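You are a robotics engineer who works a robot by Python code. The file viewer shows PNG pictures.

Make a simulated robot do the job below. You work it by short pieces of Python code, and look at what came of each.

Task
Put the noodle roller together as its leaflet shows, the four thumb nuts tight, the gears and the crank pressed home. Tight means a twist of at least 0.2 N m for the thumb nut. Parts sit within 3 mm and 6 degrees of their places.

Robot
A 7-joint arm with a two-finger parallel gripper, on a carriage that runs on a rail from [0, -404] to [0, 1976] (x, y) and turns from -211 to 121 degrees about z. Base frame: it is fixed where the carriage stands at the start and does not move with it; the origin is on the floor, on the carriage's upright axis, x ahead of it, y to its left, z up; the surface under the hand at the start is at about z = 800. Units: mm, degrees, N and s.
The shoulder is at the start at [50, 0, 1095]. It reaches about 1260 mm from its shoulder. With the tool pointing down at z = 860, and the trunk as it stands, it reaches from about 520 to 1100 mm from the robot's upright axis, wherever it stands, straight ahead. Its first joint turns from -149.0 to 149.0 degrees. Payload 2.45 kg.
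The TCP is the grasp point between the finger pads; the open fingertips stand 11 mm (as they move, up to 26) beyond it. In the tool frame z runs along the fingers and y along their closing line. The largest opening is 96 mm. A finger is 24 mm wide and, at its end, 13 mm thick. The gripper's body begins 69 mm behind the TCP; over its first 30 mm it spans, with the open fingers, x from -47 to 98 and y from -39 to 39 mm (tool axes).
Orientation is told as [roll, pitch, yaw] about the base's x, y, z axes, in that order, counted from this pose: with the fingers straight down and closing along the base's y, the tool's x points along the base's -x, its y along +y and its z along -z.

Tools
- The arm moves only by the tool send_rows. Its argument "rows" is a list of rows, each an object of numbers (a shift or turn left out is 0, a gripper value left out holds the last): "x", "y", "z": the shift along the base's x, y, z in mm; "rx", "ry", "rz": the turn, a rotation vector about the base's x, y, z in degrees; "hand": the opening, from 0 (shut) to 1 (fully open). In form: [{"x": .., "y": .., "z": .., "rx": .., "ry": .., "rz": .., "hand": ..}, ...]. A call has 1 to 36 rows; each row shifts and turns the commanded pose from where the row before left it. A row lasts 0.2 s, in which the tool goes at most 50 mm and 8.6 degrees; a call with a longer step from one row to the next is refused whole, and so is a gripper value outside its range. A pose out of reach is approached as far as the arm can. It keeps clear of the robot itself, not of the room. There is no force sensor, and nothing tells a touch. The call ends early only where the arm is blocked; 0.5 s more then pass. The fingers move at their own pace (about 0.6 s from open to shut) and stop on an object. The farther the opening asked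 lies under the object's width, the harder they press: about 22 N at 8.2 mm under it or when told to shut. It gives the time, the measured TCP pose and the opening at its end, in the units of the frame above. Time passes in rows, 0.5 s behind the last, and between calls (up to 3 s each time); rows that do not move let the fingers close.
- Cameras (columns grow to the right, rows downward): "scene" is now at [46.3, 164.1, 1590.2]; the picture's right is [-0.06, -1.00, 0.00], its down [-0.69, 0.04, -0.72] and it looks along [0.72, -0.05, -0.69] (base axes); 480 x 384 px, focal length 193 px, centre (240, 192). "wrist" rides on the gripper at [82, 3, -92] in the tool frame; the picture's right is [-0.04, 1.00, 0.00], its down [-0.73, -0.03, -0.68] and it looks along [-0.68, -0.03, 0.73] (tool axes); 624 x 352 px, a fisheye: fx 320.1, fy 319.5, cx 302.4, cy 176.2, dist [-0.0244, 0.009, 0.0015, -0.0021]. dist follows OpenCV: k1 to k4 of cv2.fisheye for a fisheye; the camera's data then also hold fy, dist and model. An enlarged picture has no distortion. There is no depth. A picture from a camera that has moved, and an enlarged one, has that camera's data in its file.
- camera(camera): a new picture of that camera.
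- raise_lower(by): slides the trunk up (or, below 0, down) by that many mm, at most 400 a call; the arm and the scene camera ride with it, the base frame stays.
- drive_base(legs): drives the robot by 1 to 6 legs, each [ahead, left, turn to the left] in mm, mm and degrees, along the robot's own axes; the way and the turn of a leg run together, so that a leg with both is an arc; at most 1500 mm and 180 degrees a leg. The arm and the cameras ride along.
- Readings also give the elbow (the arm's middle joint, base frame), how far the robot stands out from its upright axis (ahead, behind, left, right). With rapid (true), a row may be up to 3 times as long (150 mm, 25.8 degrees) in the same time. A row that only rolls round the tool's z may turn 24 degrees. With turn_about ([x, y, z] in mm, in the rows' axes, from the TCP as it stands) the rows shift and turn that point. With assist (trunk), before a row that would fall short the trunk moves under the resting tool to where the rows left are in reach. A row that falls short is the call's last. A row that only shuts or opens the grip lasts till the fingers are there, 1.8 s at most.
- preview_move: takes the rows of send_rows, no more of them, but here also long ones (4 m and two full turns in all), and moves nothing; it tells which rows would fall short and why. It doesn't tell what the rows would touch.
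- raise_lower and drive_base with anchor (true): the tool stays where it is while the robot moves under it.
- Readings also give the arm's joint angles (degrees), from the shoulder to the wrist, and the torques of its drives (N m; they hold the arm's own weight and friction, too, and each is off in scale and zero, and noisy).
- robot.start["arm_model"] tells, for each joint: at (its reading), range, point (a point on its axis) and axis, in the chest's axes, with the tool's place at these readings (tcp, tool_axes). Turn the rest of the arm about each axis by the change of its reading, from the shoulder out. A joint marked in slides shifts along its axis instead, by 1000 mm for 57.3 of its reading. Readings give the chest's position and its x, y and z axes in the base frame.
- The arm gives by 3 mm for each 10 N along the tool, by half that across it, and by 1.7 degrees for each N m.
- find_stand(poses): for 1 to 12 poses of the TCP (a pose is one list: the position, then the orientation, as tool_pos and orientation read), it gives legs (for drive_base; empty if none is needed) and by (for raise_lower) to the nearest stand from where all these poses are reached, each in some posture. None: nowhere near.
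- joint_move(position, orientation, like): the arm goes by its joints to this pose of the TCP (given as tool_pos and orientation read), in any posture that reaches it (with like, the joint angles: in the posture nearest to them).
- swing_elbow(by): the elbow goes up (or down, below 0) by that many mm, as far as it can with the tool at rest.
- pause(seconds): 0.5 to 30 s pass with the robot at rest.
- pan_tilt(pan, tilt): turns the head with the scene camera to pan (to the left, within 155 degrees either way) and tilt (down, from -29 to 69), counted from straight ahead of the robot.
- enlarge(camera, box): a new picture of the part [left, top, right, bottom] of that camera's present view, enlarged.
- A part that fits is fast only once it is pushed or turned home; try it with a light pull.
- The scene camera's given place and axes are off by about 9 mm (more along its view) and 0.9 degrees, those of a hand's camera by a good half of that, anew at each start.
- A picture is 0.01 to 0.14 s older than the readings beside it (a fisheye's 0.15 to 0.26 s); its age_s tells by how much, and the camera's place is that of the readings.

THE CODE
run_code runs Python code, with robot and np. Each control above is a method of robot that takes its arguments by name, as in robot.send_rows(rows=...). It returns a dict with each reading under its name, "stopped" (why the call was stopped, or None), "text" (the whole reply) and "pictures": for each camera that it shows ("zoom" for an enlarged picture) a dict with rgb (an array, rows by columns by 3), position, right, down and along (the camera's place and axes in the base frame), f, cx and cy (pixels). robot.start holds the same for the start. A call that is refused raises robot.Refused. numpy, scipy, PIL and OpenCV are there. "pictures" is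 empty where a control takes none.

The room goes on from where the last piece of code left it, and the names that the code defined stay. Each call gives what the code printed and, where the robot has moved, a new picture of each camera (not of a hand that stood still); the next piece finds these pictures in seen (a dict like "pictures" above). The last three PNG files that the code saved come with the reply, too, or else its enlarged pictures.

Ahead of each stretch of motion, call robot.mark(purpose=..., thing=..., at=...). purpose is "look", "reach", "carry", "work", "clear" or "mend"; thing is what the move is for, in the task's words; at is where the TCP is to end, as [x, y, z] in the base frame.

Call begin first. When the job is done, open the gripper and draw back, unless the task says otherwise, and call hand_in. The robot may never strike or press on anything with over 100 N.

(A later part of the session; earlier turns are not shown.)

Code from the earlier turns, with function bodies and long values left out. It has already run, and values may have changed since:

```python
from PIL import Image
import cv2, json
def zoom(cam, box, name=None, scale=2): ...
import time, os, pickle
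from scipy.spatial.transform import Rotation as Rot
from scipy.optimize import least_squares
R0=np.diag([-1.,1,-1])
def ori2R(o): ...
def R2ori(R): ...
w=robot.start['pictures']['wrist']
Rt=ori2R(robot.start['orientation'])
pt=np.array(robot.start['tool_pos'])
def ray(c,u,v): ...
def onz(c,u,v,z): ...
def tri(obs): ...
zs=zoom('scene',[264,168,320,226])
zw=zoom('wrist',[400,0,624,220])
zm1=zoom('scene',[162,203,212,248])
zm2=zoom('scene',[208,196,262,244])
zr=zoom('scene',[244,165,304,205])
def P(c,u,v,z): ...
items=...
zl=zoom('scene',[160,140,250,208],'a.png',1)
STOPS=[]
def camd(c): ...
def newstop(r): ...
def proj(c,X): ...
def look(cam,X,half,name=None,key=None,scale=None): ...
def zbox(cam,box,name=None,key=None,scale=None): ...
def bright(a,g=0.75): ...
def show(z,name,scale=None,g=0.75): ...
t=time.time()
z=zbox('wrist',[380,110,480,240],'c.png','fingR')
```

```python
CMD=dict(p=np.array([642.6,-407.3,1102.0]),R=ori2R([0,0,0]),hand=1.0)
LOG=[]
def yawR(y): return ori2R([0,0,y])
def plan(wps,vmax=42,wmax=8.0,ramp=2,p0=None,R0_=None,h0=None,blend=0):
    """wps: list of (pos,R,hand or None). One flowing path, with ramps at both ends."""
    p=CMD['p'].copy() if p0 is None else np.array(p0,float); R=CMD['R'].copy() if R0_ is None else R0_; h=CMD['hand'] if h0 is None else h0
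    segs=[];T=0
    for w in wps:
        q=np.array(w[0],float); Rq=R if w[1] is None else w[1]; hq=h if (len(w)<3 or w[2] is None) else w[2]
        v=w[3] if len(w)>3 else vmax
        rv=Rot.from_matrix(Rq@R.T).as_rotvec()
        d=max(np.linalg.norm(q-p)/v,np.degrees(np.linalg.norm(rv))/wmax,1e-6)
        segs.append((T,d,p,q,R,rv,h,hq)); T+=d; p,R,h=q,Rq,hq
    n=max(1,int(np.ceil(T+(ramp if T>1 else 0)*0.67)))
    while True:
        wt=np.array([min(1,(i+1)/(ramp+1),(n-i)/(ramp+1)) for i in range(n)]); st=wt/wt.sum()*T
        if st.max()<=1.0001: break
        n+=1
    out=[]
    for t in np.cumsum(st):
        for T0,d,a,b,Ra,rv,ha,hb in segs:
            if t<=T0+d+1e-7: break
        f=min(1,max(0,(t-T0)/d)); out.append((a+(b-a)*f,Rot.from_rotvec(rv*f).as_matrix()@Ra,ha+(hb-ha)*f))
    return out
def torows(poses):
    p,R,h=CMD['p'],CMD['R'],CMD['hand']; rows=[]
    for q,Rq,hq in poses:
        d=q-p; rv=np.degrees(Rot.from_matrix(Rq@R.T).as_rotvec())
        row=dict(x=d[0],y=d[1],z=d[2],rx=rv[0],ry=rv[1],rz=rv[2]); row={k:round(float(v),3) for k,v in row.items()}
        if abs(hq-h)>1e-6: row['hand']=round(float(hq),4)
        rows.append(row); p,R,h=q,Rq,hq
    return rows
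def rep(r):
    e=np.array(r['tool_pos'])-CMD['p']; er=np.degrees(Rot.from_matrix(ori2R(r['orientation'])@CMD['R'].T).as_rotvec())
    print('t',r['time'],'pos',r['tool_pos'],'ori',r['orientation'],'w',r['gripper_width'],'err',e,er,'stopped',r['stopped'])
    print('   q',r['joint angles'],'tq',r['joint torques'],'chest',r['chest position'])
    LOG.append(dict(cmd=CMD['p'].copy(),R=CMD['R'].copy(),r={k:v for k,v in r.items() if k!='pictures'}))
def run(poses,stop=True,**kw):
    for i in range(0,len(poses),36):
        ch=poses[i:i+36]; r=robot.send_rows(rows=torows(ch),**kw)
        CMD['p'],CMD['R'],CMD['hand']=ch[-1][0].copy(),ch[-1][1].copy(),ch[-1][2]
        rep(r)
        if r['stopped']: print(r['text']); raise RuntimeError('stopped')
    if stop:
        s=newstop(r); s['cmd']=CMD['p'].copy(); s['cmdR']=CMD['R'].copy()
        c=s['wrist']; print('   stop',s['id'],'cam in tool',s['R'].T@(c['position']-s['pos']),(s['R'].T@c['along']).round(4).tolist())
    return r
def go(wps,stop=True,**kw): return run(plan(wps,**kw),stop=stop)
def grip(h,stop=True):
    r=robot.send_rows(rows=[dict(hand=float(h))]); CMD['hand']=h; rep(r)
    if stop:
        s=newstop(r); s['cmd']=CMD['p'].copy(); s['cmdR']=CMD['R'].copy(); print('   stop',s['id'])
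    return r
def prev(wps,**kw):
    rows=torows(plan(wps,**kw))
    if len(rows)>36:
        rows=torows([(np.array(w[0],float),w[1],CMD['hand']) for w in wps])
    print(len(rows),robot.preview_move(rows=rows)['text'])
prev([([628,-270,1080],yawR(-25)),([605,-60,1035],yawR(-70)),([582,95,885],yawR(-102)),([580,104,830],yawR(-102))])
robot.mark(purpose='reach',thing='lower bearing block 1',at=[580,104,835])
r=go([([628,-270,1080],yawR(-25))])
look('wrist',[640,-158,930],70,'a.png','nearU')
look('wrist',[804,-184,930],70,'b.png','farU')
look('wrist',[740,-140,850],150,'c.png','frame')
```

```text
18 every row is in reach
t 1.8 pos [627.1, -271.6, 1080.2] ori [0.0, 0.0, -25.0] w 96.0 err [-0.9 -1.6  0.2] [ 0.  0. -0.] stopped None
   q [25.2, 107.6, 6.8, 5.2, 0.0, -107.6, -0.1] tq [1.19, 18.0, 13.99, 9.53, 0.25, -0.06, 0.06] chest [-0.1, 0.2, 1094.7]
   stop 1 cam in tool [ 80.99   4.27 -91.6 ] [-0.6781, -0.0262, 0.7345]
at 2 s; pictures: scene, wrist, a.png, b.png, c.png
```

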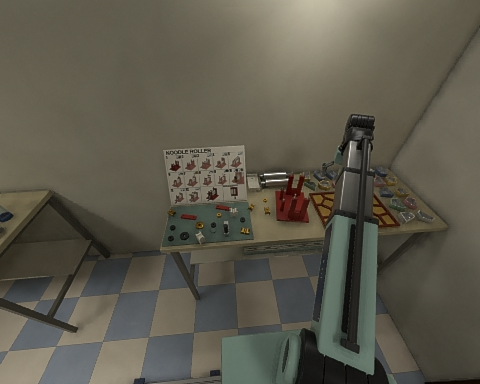

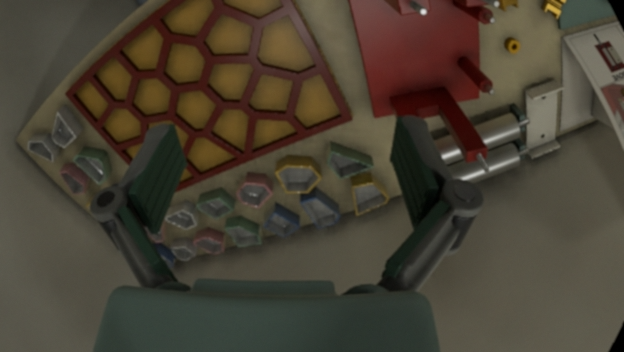

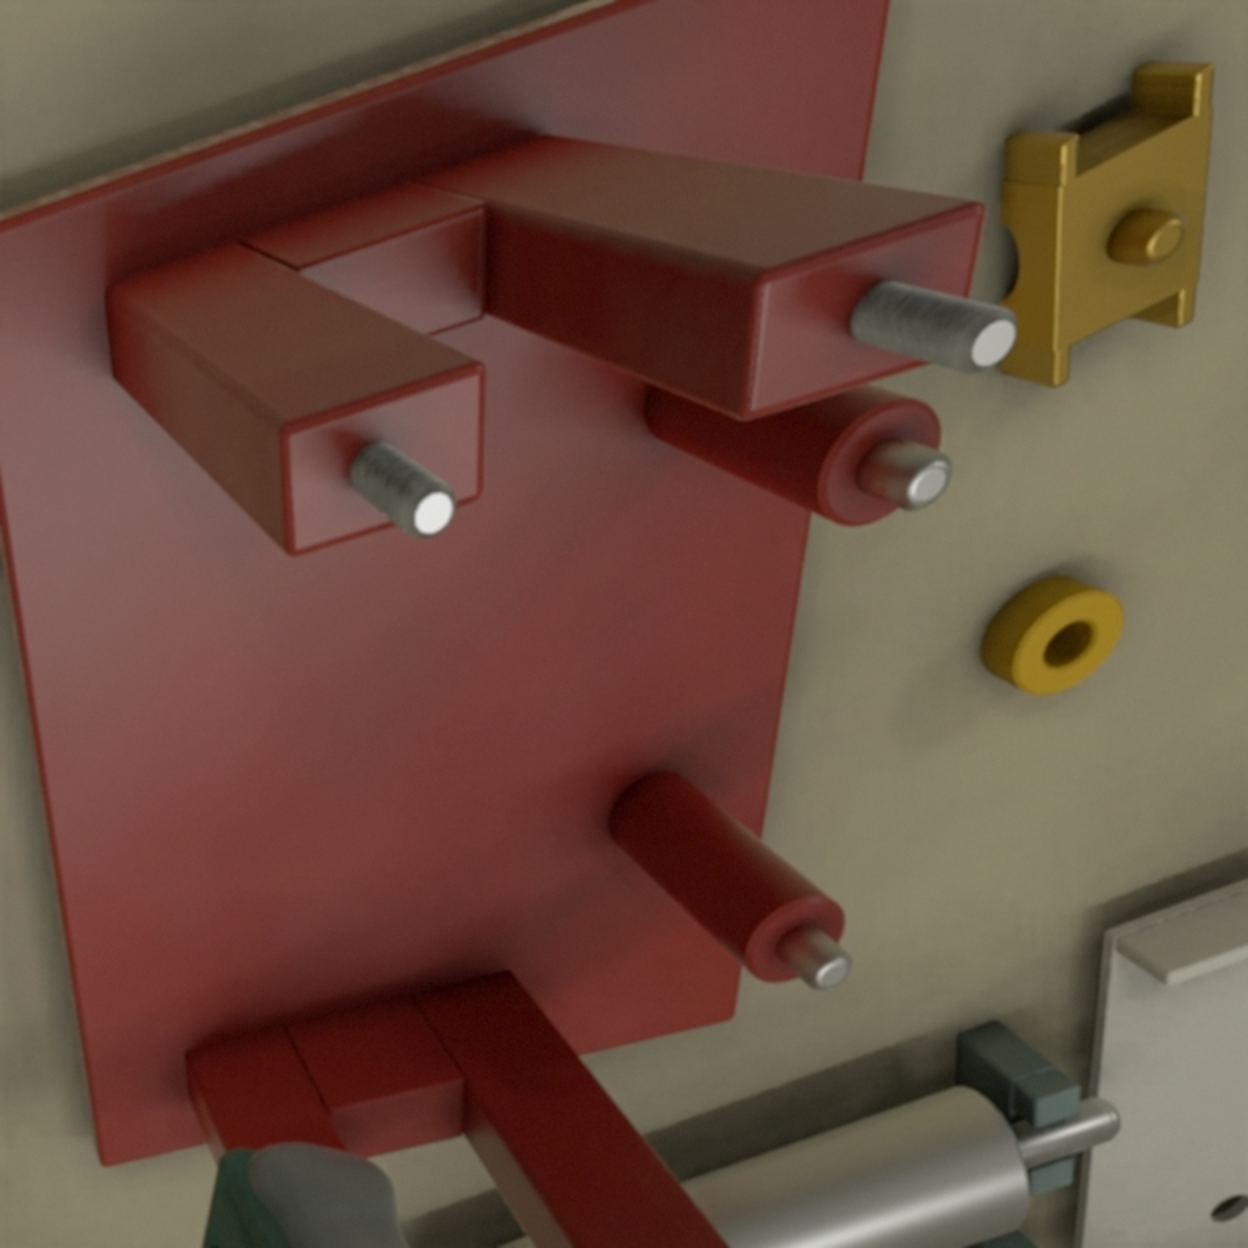

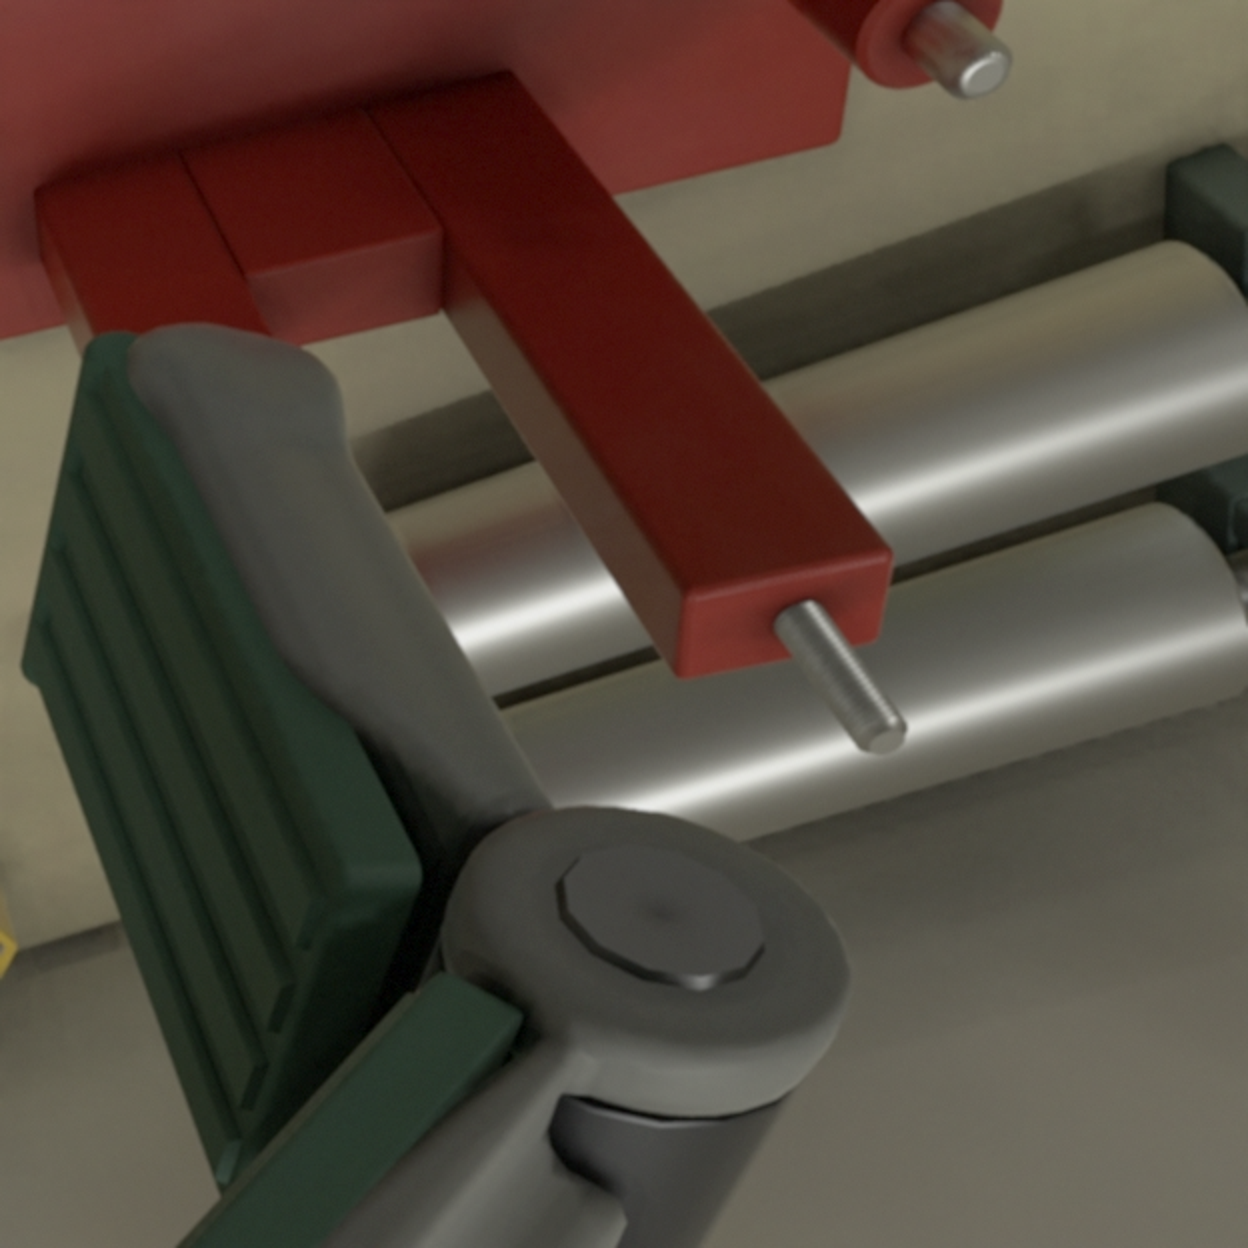

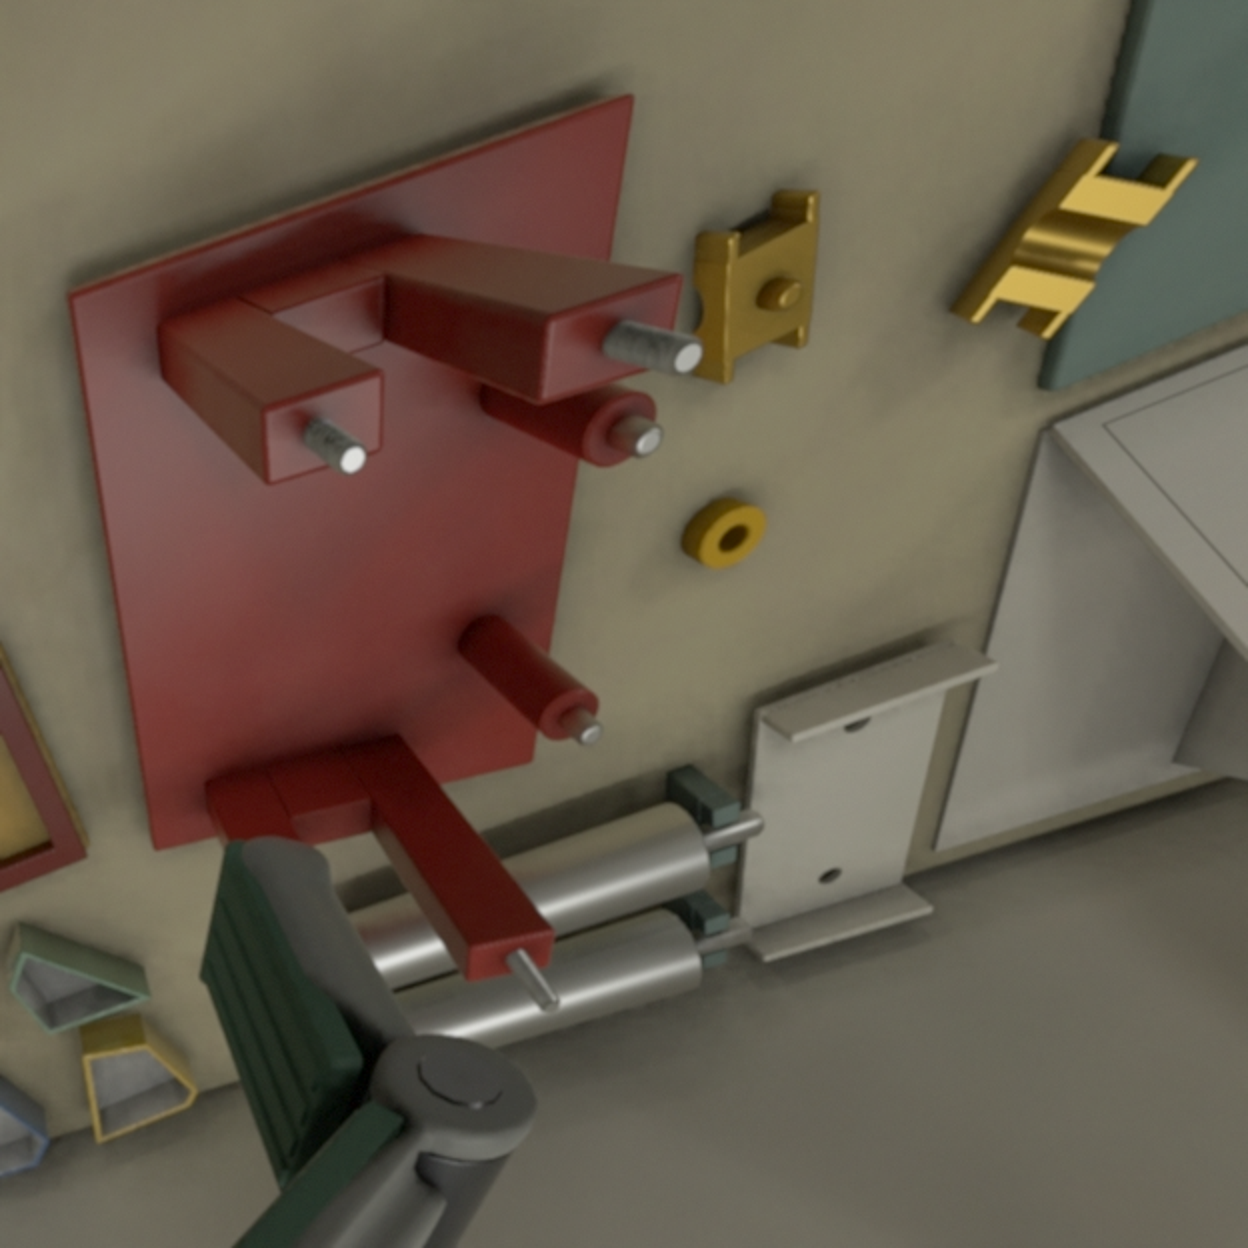

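```python
r=go([([605,-60,1035],yawR(-70),0.55)])
for s in STOPS[1:]: print(s['cmdR'].T@(s['wrist']['position']-s['cmd']))
look('wrist',[640,-158,930],70,'a.png','nearU')
look('wrist',[804,-184,930],70,'b.png','farU')
look('wrist',[740,-140,850],150,'c.png','frame')
```

```text
t 4.1 pos [603.8, -60.0, 1034.5] ori [-0.1, 0.1, -69.9] w 57.9 err [-1.2  0.  -0.5] [0.06 0.13 0.1 ] stopped None
   q [6.2, 105.7, 4.1, 2.7, 0.0, -105.8, 63.7] tq [2.11, 14.44, 13.27, 8.89, 0.17, -0.02, -0.08] chest [-0.1, 0.2, 1094.7]
   stop 2 cam in tool [ 83.     2.78 -93.16] [-0.6786, -0.0296, 0.7339]
[ 81.13   2.44 -91.8 ]
[ 83.25   1.67 -92.8 ]
at 4 s; pictures: scene, wrist, a.png, b.png, c.png
```

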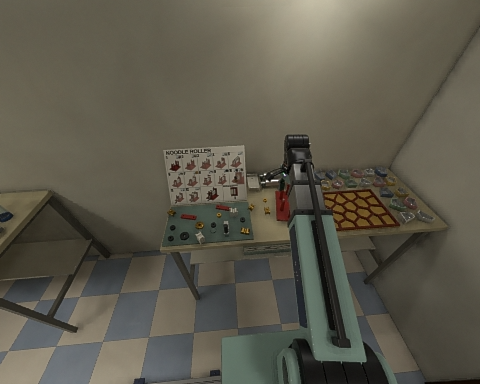

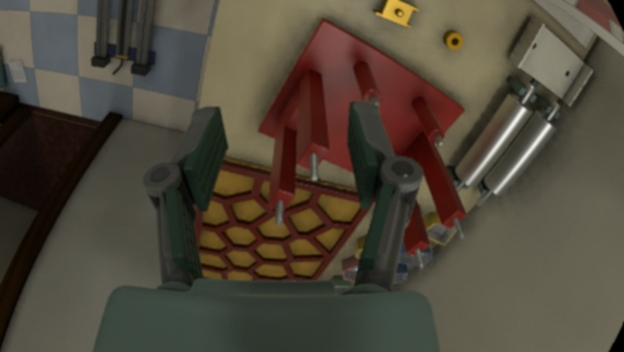

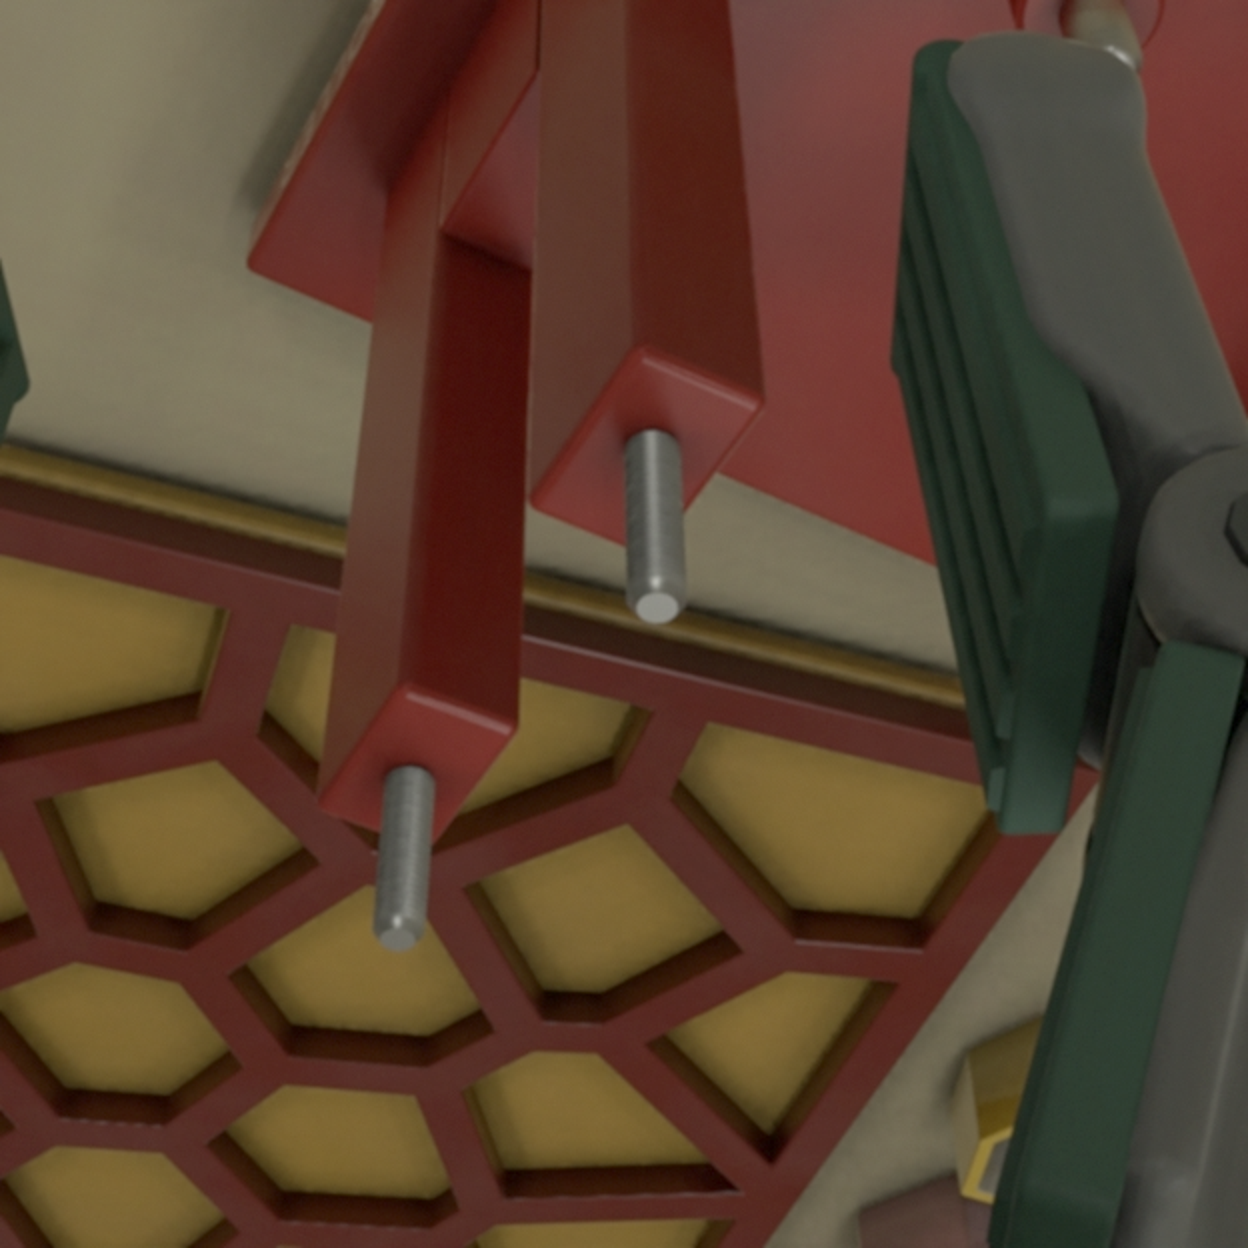

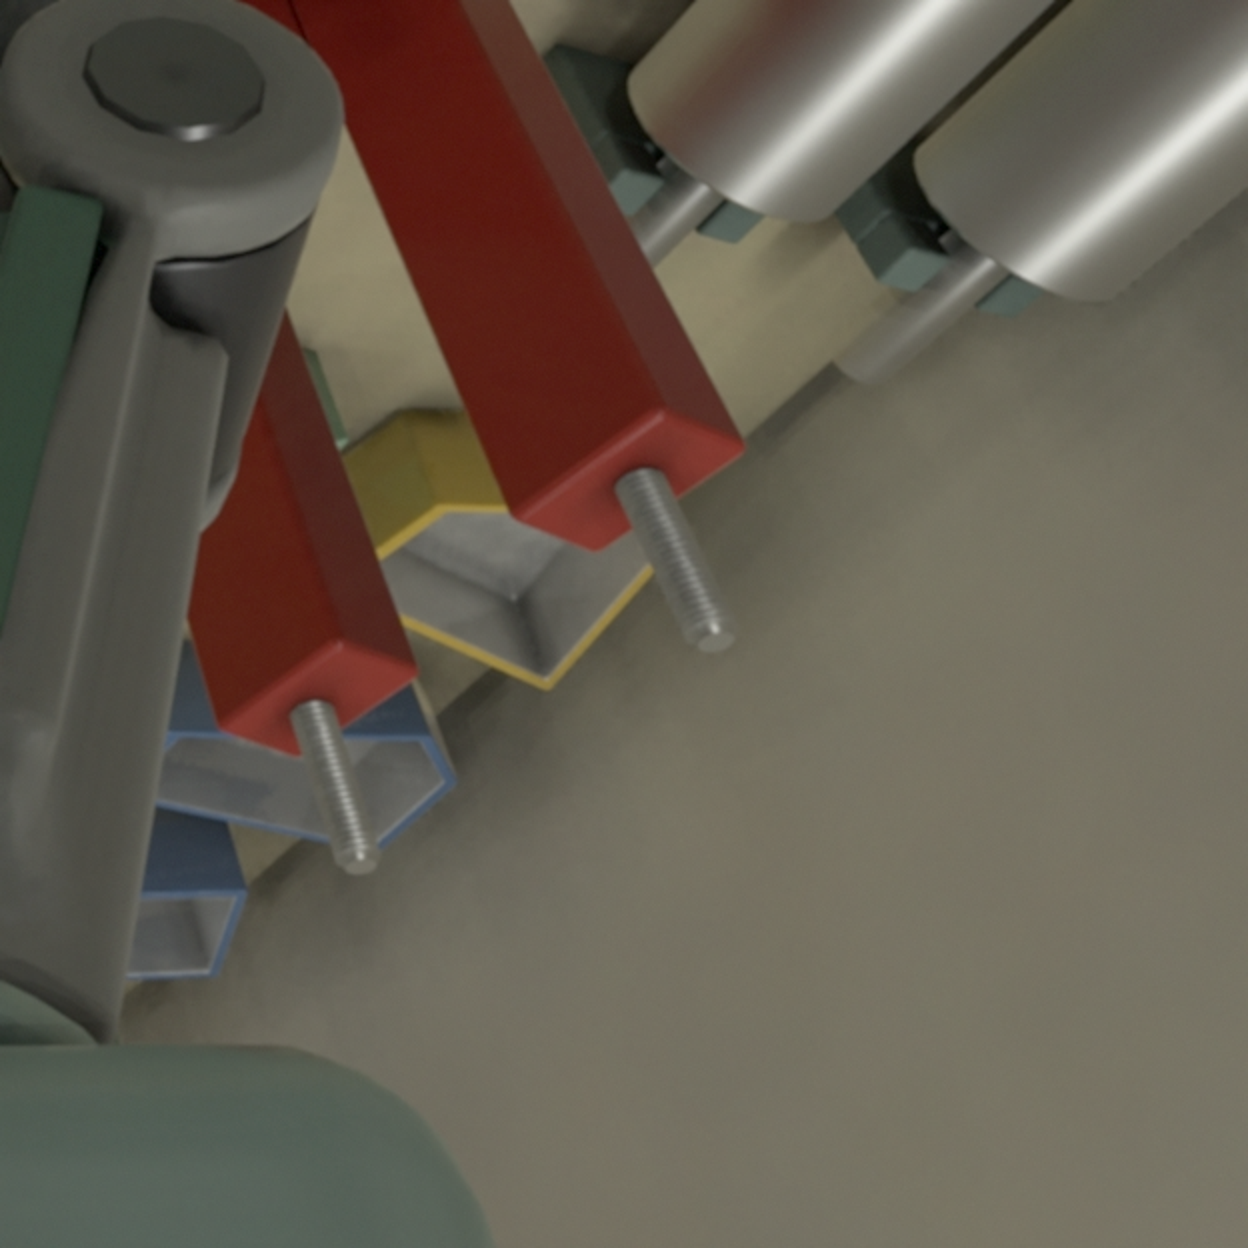

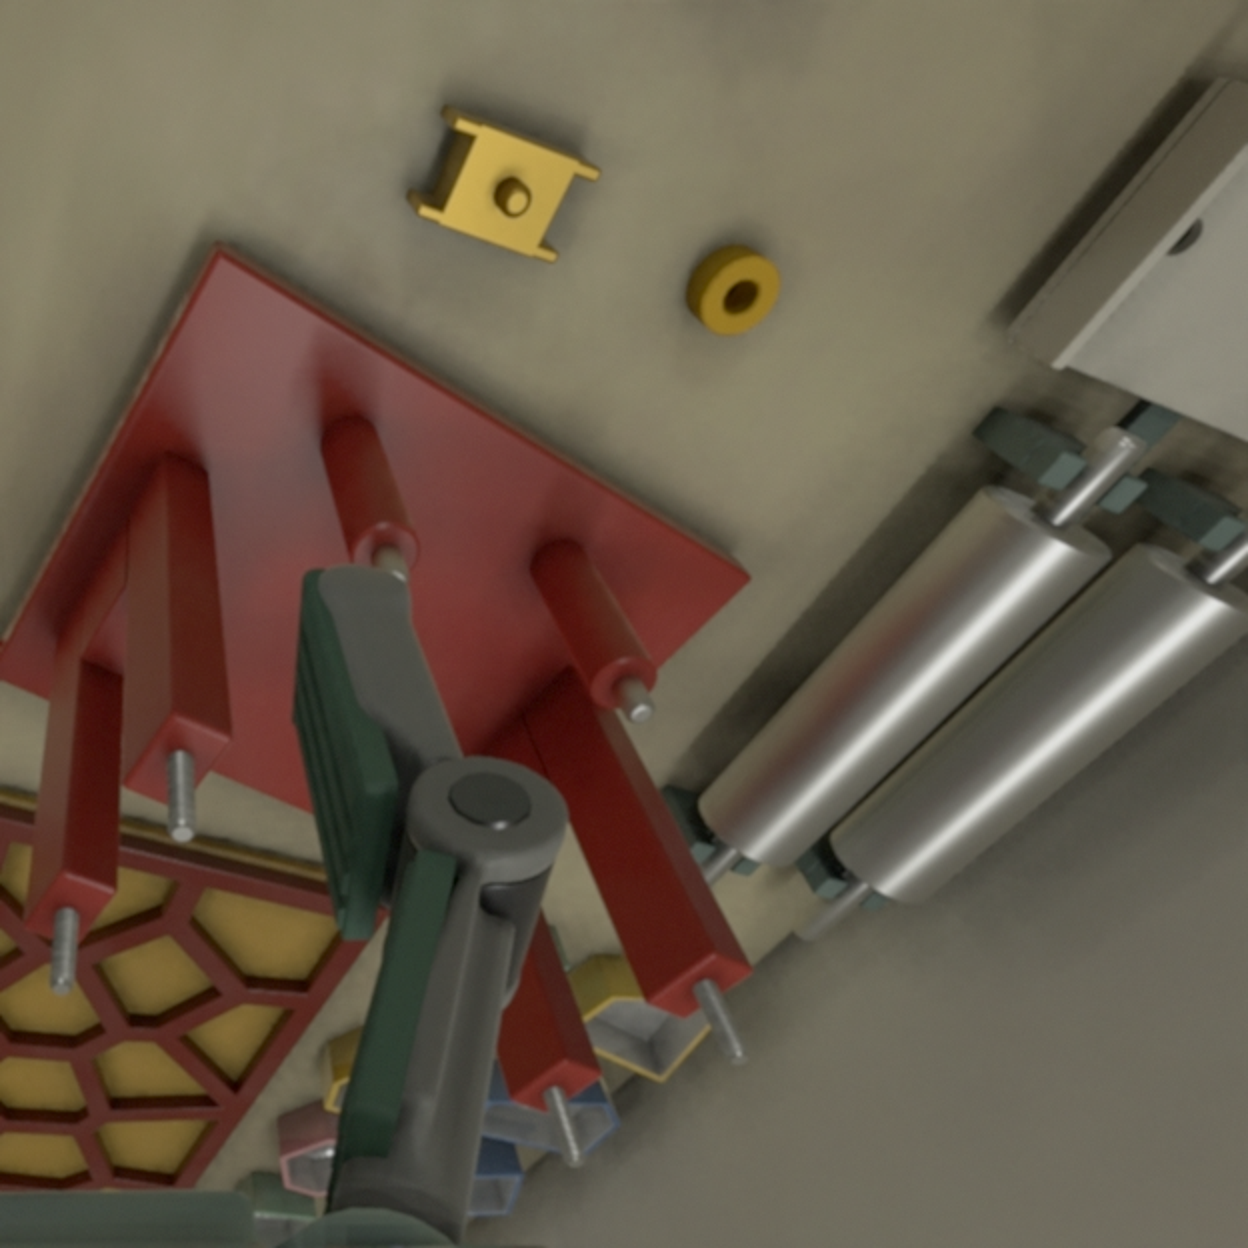

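```python
look('wrist',[640,-100,830],100,None,'base')
STOPS[0]['cmd']=np.array([642.6,-407.3,1102.0]); STOPS[0]['cmdR']=yawR(0)
# nominal mount
def camR(c): return np.array([c['right'],c['down'],c['along']]).T
Ms=[s['cmdR'].T@camR(s['wrist']) for s in STOPS]
MOUNT_R=Rot.from_matrix(np.array(Ms)).mean().as_matrix(); MOUNT_p=np.array([82.,3,-92])
print(MOUNT_R.T.round(4).tolist())
OBS=[]
def ob(stop,key,**pts):
    for n,(u,v) in pts.items(): OBS.append((stop,key,n,u/2,v/2))
ob(0,'frame',sNR=(802,503),sNL=(1072,550),sFL=(489,1139),pegN=(778,637),pegF=(552,901),bNR=(300,219),bNL=(817,322),bFR=(20,860),bFL=(378,920),pNRnr=(690,419),pNRnl=(797,436),pNRfr=(636,497),pNLnr=(937,465),pNLnl=(1035,482),pNLfr=(873,540),bush2=(638,775),pin2=(818,573))
ob(0,'fingR',sFR=(1102,723),pFRnr=(968,537),pFRnl=(1146,555),pFRfr=(908,621),pFRfl=(1087,638),fFnr=(869,153),fFnl=(1055,175),fFfl=(1003,259))
ob(1,'nearU',sNR=(433,513),sNL=(993,342),pegN=(928,484),pegF=(830,973),pNRnr=(285,428),pNRnl=(485,364),pNRfl=(481,496),pNRfr=(291,555),pNLnr=(757,274),pNLnl=(984,204),pNLfr=(745,419),fNnr=(299,267),fNnl=(485,203),fNfl=(484,317),bFR=(104,1165),bFL=(734,1018),bush2=(1068,643),pin2=(1165,238))
ob(1,'farU',sFL=(883,741),pFLnr=(686,594),pFLnl=(892,551),pFLfl=(879,638),pFLfr=(678,677),pegF=(985,75),bFL=(840,141))
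ob(1,'frame',bNR=(70,296),bNL=(633,96))
ob(2,'nearU',sNL=(657,607),sNR=(399,938),pNLnl=(640,348),pNLfl=(765,404),pNLnr=(531,503),pNRnl=(405,685),pNRfl=(518,729),pNRnr=(319,805),bNR=(248,266),fNnr=(441,232))
ob(2,'farU',sFL=(715,641),sFR=(360,864),pFLnl=(661,408),pFLfl=(746,447),pFLnr=(513,517),pFLfr=(598,550),pFRnl=(339,641),pFRfl=(418,673),pFRnr=(222,729))
ob(2,'frame',bNL=(219,247),bFL=(750,578),pegF=(641,712),bush2=(741,296),pin2=(517,201))
ob(0,'s_frame',sNR=(700,359),sNL=(526,350),sFR=(634,60),sFL=(481,53),bNR=(707,706),bNL=(277,681),bFL=(262,303),bFR=(634,323),bush2=(123,417),pin2=(153,535),pegN=(371,410),pegF=(357,259))
FP0=dict(x=722,y=-171,yaw=-9,L=83,s=29,pw=28,pt=16,H=950,Hs=972,hf=850,hb=815,ba=105,bl=90,br=-60,pa=43,pb=65,hp=890)
def fpt(n,F):
    sg={'N':-1,'F':1,'n':-1,'f':1,'L':1,'R':-1,'l':1,'r':-1}
    if n[:3]=='peg': q=[sg[n[3]]*F['pa'],F['pb'],F['hp']]
    elif n[0]=='s': q=[sg[n[1]]*F['L'],sg[n[2]]*F['s'],F['Hs']]
    elif n[0]=='b': q=[sg[n[1]]*F['ba'],F['bl'] if n[2]=='L' else F['br'],F['hb']]
    elif n[0]=='p': q=[sg[n[1]]*F['L']+sg[n[3]]*F['pt']/2,sg[n[2]]*F['s']+sg[n[4]]*F['pw']/2,F['H']]
    elif n[0]=='f': q=[sg[n[1]]*F['L']+sg[n[2]]*F['pt']/2,sg[n[3]]*(F['s']-F['pw']/2),F['hf']]
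    return F2W(q,F)
def F2W(q,F=None):
    F=F or FP; c,s_=np.cos(np.radians(F['yaw'])),np.sin(np.radians(F['yaw'])); q=np.array(q,float)
    return np.stack([F['x']+c*q[...,0]-s_*q[...,1],F['y']+s_*q[...,0]+c*q[...,1],q[...,2]],-1)
def W2F(X,F=None):
    F=F or FP; c,s_=np.cos(np.radians(F['yaw'])),np.sin(np.radians(F['yaw'])); X=np.array(X,float); dx=X[...,0]-F['x']; dy=X[...,1]-F['y']
    return np.stack([c*dx+s_*dy,-s_*dx+c*dy,X[...,2]],-1)
FREE0=dict(bush2=[779,-25,812],pin2=[700,-24,825])
def rv(v): return Rot.from_rotvec(np.radians(v)).as_matrix()
CAL=dict(wm=np.zeros(6),sm=np.zeros(6),dev={})
def toolpose(i,cal=None):
    cal=cal or CAL; s=STOPS[i]; d=cal['dev'].get(i,np.zeros(6))
    return s['cmd']+d[:3], rv(d[3:])@s['cmdR']
def fixcam(z,cal=None):
    cal=cal or CAL; c=dict(z)
    if z['cam']=='wrist':
        p,R=toolpose(z['stop'],cal); c['position']=p+R@(MOUNT_p+cal['wm'][:3]); Rc=R@rv(cal['wm'][3:])@MOUNT_R
    else:
        Rn=camR(z); c['position']=z['position']+cal['sm'][:3]; Rc=rv(cal['sm'][3:])@Rn
    c['right'],c['down'],c['along']=Rc.T; return c
def BA(sp=0.7,sr=0.1,verbose=True,extra=None):
    global FP,FREE
    fk=list(FP0); names=[n for n in FREE0 if any(o[2]==n for o in OBS)]; st=sorted({o[0] for o in OBS if STOPS[o[0]]['pics'][o[1]]['cam']=='wrist'})
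    def unpack(x):
        F=dict(zip(fk,x[:len(fk)])); k=len(fk); cal=dict(wm=x[k:k+6],sm=x[k+6:k+12],dev={}); k+=12
        for i in st: cal['dev'][i]=x[k:k+6]; k+=6
        fr={n:x[k+3*j:k+3*j+3] for j,n in enumerate(names)}
        return F,cal,fr
    groups={}
    for o in OBS: groups.setdefault(o[:2],[]).append(o)
    def res(x,det=False):
        F,cal,fr=unpack(x); out=[]; D=[]
        for (i,key),os_ in groups.items():
            c=fixcam(STOPS[i]['pics'][key],cal); X=np.array([fr[o[2]] if o[2] in fr else fpt(o[2],F) for o in os_])
            e=proj(c,X)-np.array([o[3:5] for o in os_]); out.append(e.ravel()/0.8)
            if det: D+= [(o[:3],ee) for o,ee in zip(os_,e)]
        out+= [cal['wm'][:3]/3,cal['wm'][3:]/0.4,cal['sm'][:3]/7,cal['sm'][3:]/0.7]
        for i in st: out+=[cal['dev'][i][:3]/sp,cal['dev'][i][3:]/sr]
        if extra: out.append(extra(F,cal,fr))
        return D if det else np.concatenate(out)
    x0=np.r_[[FP0[k] for k in fk],np.zeros(12+6*len(st)),np.ravel([FREE0[n] for n in names])]
    sol=least_squares(res,x0,loss='soft_l1',f_scale=2,x_scale='jac')
    F,cal,fr=unpack(sol.x); FP=F; FREE=fr; CAL['wm'],CAL['sm']=cal['wm'],cal['sm']; CAL['dev'].update(cal['dev'])
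    sd=np.sqrt(np.diag(np.linalg.inv(sol.jac.T@sol.jac)))
    if verbose:
        print({k:(round(float(v),2),round(float(e),2)) for (k,v),e in zip(F.items(),sd)}); print('wm',cal['wm'],sd[len(fk):len(fk)+6]); print('sm',cal['sm']); print(fr)
        for i in st:
            s=STOPS[i]; print(i,'dev',cal['dev'][i],'read',s['pos']-s['cmd'],'camread',s['wrist']['position']-s['cmd']-s['cmdR']@MOUNT_p,np.degrees(Rot.from_matrix(camR(s['wrist'])@(s['cmdR']@MOUNT_R).T).as_rotvec()))
        D=res(sol.x,True); print('rms',np.sqrt(np.mean([e@e for _,e in D])),[(n,e) for n,e in D if np.linalg.norm(e)>2])
BA()
```

```text
[[-0.0399, 0.9992, 0.0004], [-0.7338, -0.029, -0.6787], [-0.6782, -0.0274, 0.7344]]
{'x': (715.39, 1.24), 'y': (-163.76, 1.16), 'yaw': (-10.02, 0.31), 'L': (82.42, 0.47), 's': (27.73, 0.17), 'pw': (24.01, 0.16), 'pt': (14.76, 0.12), 'H': (940.79, 3.34), 'Hs': (965.33, 3.28), 'hf': (847.98, 3.65), 'hb': (804.67, 3.82), 'ba': (104.56, 0.62), 'bl': (95.22, 0.61), 'br': (-64.33, 0.46), 'pa': (42.21, 0.28), 'pb': (68.34, 0.43), 'hp': (890.07, 3.51)}
wm [ 0.68  3.81 -1.09  0.2   0.03 -0.79] [1.91 2.12 2.91 0.08 0.08 0.31]
sm [-7.22 -2.08 -6.58  1.12  0.08 -0.43]
{'bush2': array([773.79, -16.65, 801.57]), 'pin2': array([695.7 , -14.37, 815.81])}
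0 dev [-0.27  0.89  0.07  0.06 -0.07 -0.15] read [0. 1. 1.] camread [-1.3  0.  -0.5] [ 0.05 -0.07  0.04]
1 dev [ 0.02 -1.83  0.48 -0.03  0.02  0.24] read [-0.9 -1.6  0.2] camread [ 0.55 -0.87 -0.2 ] [ 0.12 -0.05 -0.04]
2 dev [ 0.32  0.4  -0.49  0.04  0.06 -0.01] read [-1.2  0.  -0.5] camread [-1.67  0.72  0.8 ] [-0.    0.19 -0.  ]
rms 2.3609282208865423 [((0, 'frame', 'sNR'), array([3.32, 0.57])), ((0, 'frame', 'sNL'), array([-3.47,  0.05])), ((0, 'frame', 'sFL'), array([-0.91,  3.04])), ((0, 'frame', 'bNR'), array([2.12, 1.07])), ((0, 'frame', 'bFR'), array([-5.27,  5.61])), ((0, 'fingR', 'sFR'), array([6.21, 0.17])), ((0, 'fingR', 'pFRfl'), array([-2.59,  0.92])), ((0, 'fingR', 'fFnr'), array([-3.6, -0.9])), ((1, 'nearU', 'sNR'), array([ 6.49, -2.73])), ((1, 'nearU', 'sNL'), array([-7.6 ,  1.63])), ((1, 'nearU', 'pNLnr'), array([2.08, 0.56])), ((1, 'nearU', 'fNnr'), array([-4.04,  2.89])), ((1, 'nearU', 'fNnl'), array([2.24, 1.23])), ((1, 'nearU', 'fNfl'), array([ 1.27, -2.19])), ((1, 'farU', 'sFL'), array([-3.84,  0.83])), ((1, 'farU', 'pFLnr'), array([ 2.38, -0.45])), ((2, 'nearU', 'sNL'), array([-2.58,  3.18])), ((2, 'nearU', 'sNR'), array([ 2.55, -3.95])), ((2, 'farU', 'sFL'), array([-4.01,  2.  ])), ((2, 'farU', 'sFR'), array([ 4.54, -2.29])), ((0, 's_frame', 'sNR'), array([-2.39,  0.27]))]
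at 4 s; pictures: 046_zoom.png
```

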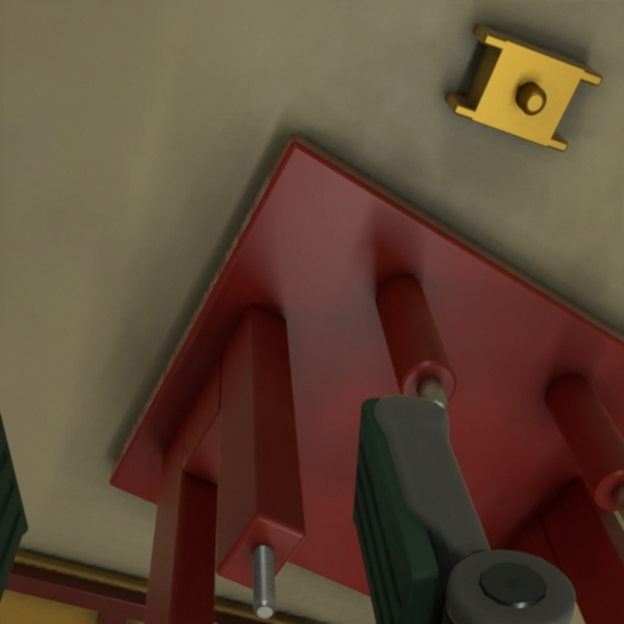

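```python
FP0['ps']=27
def fpt(n,F):
    sg={'N':-1,'F':1,'n':-1,'f':1,'L':1,'R':-1,'l':1,'r':-1}
    if n[:3]=='peg': q=[sg[n[3]]*F['pa'],F['pb'],F['hp']]
    elif n[0]=='s': q=[sg[n[1]]*F['L'],sg[n[2]]*F['s'],F['Hs']]
    elif n[0]=='b': q=[sg[n[1]]*F['ba'],F['bl'] if n[2]=='L' else F['br'],F['hb']]
    elif n[0]=='p': q=[sg[n[1]]*F['L']+sg[n[3]]*F['pt']/2,sg[n[2]]*F['ps']+sg[n[4]]*F['pw']/2,F['H']]
    elif n[0]=='f': q=[sg[n[1]]*F['L']+sg[n[2]]*F['pt']/2,sg[n[3]]*(F['ps']-F['pw']/2),F['hf']]
    return F2W(q,F)
OBS=[o for o in OBS if o[:3]!=(0,'frame','bFR')]
BA()
def Pz(i,key,u,v,z): return onz(fixcam(STOPS[i]['pics'][key]),u/2,v/2,z)
for n,u,v in [('c1',582,510),('c2',718,527),('c3',707,589),('c4',570,566)]: print(n,Pz(0,'s_m2',u,v,815))
```

```text
{'x': (715.47, 1.22), 'y': (-164.2, 1.15), 'yaw': (-9.93, 0.31), 'L': (82.34, 0.47), 's': (29.02, 0.18), 'pw': (23.97, 0.16), 'pt': (14.77, 0.12), 'H': (941.12, 3.34), 'Hs': (965.69, 3.27), 'hf': (848.7, 3.64), 'hb': (805.23, 3.81), 'ba': (104.48, 0.61), 'bl': (94.87, 0.6), 'br': (-64.63, 0.46), 'pa': (42.16, 0.28), 'pb': (68.22, 0.43), 'hp': (890.41, 3.5), 'ps': (27.49, 0.16)}
wm [ 0.33  3.74 -1.08  0.27 -0.04 -0.86] [1.9  2.1  2.91 0.08 0.07 0.31]
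sm [-7.14 -0.75 -6.62  0.97  0.1  -0.42]
{'bush2': array([773.5 , -17.42, 801.98]), 'pin2': array([695.57, -15.2 , 816.11])}
0 dev [-0.23  0.9   0.06  0.08 -0.03 -0.14] read [0. 1. 1.] camread [-1.3  0.  -0.5] [ 0.05 -0.07  0.04]
1 dev [-0.04 -1.77  0.62 -0.05  0.03  0.27] read [-0.9 -1.6  0.2] camread [ 0.55 -0.87 -0.2 ] [ 0.12 -0.05 -0.04]
2 dev [ 0.34  0.36 -0.62  0.01  0.04 -0.02] read [-1.2  0.  -0.5] camread [-1.67  0.72  0.8 ] [-0.    0.19 -0.  ]
rms 1.2029974696922192 [((0, 'frame', 'sFL'), array([0.99, 3.4 ])), ((0, 'fingR', 'pFRfl'), array([-2.4 ,  1.05])), ((0, 'fingR', 'fFnr'), array([-2.74, -0.46])), ((1, 'nearU', 'fNnr'), array([-2.83,  2.41])), ((1, 'nearU', 'fNnl'), array([2.38, 1.16])), ((1, 'nearU', 'fNfl'), array([ 1.39, -2.11])), ((1, 'farU', 'pFLfl'), array([-1.94,  0.82]))]
c1 [584.84 130.07 815.  ]
c2 [575.3  90.  815. ]
c3 [553.8   95.61 815.  ]
c4 [565.18 135.17 815.  ]
at 4 s; pictures: none, as the robot has not moved
```

```python
r=go([([580,60,985],yawR(-92)),([570,113,915],yawR(-103))])
look('wrist',[570,113,812],45,'a.png','low1')
look('scene',[570,140,920],140,'b.png','s_hand')
look('wrist',[715,-165,880],150,'c.png','frame')
```

```text
t 6.2 pos [571.1, 113.4, 915.7] ori [-0.1, 0.0, -103.1] w 53.4 err [1.1 0.4 0.7] [ 0.02  0.1  -0.1 ] stopped None
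   q [-12.3, 94.0, 2.8, 1.5, 0.0, -94.1, 115.3] tq [1.31, 14.48, 4.04, 3.51, 0.23, -0.02, 0.02] chest [-0.1, 0.2, 1094.7]
   stop 3 cam in tool [ 82.9    2.21 -91.9 ] [-0.6791, -0.0252, 0.7336]
at 6 s; pictures: scene, wrist, a.png, b.png, c.png
```

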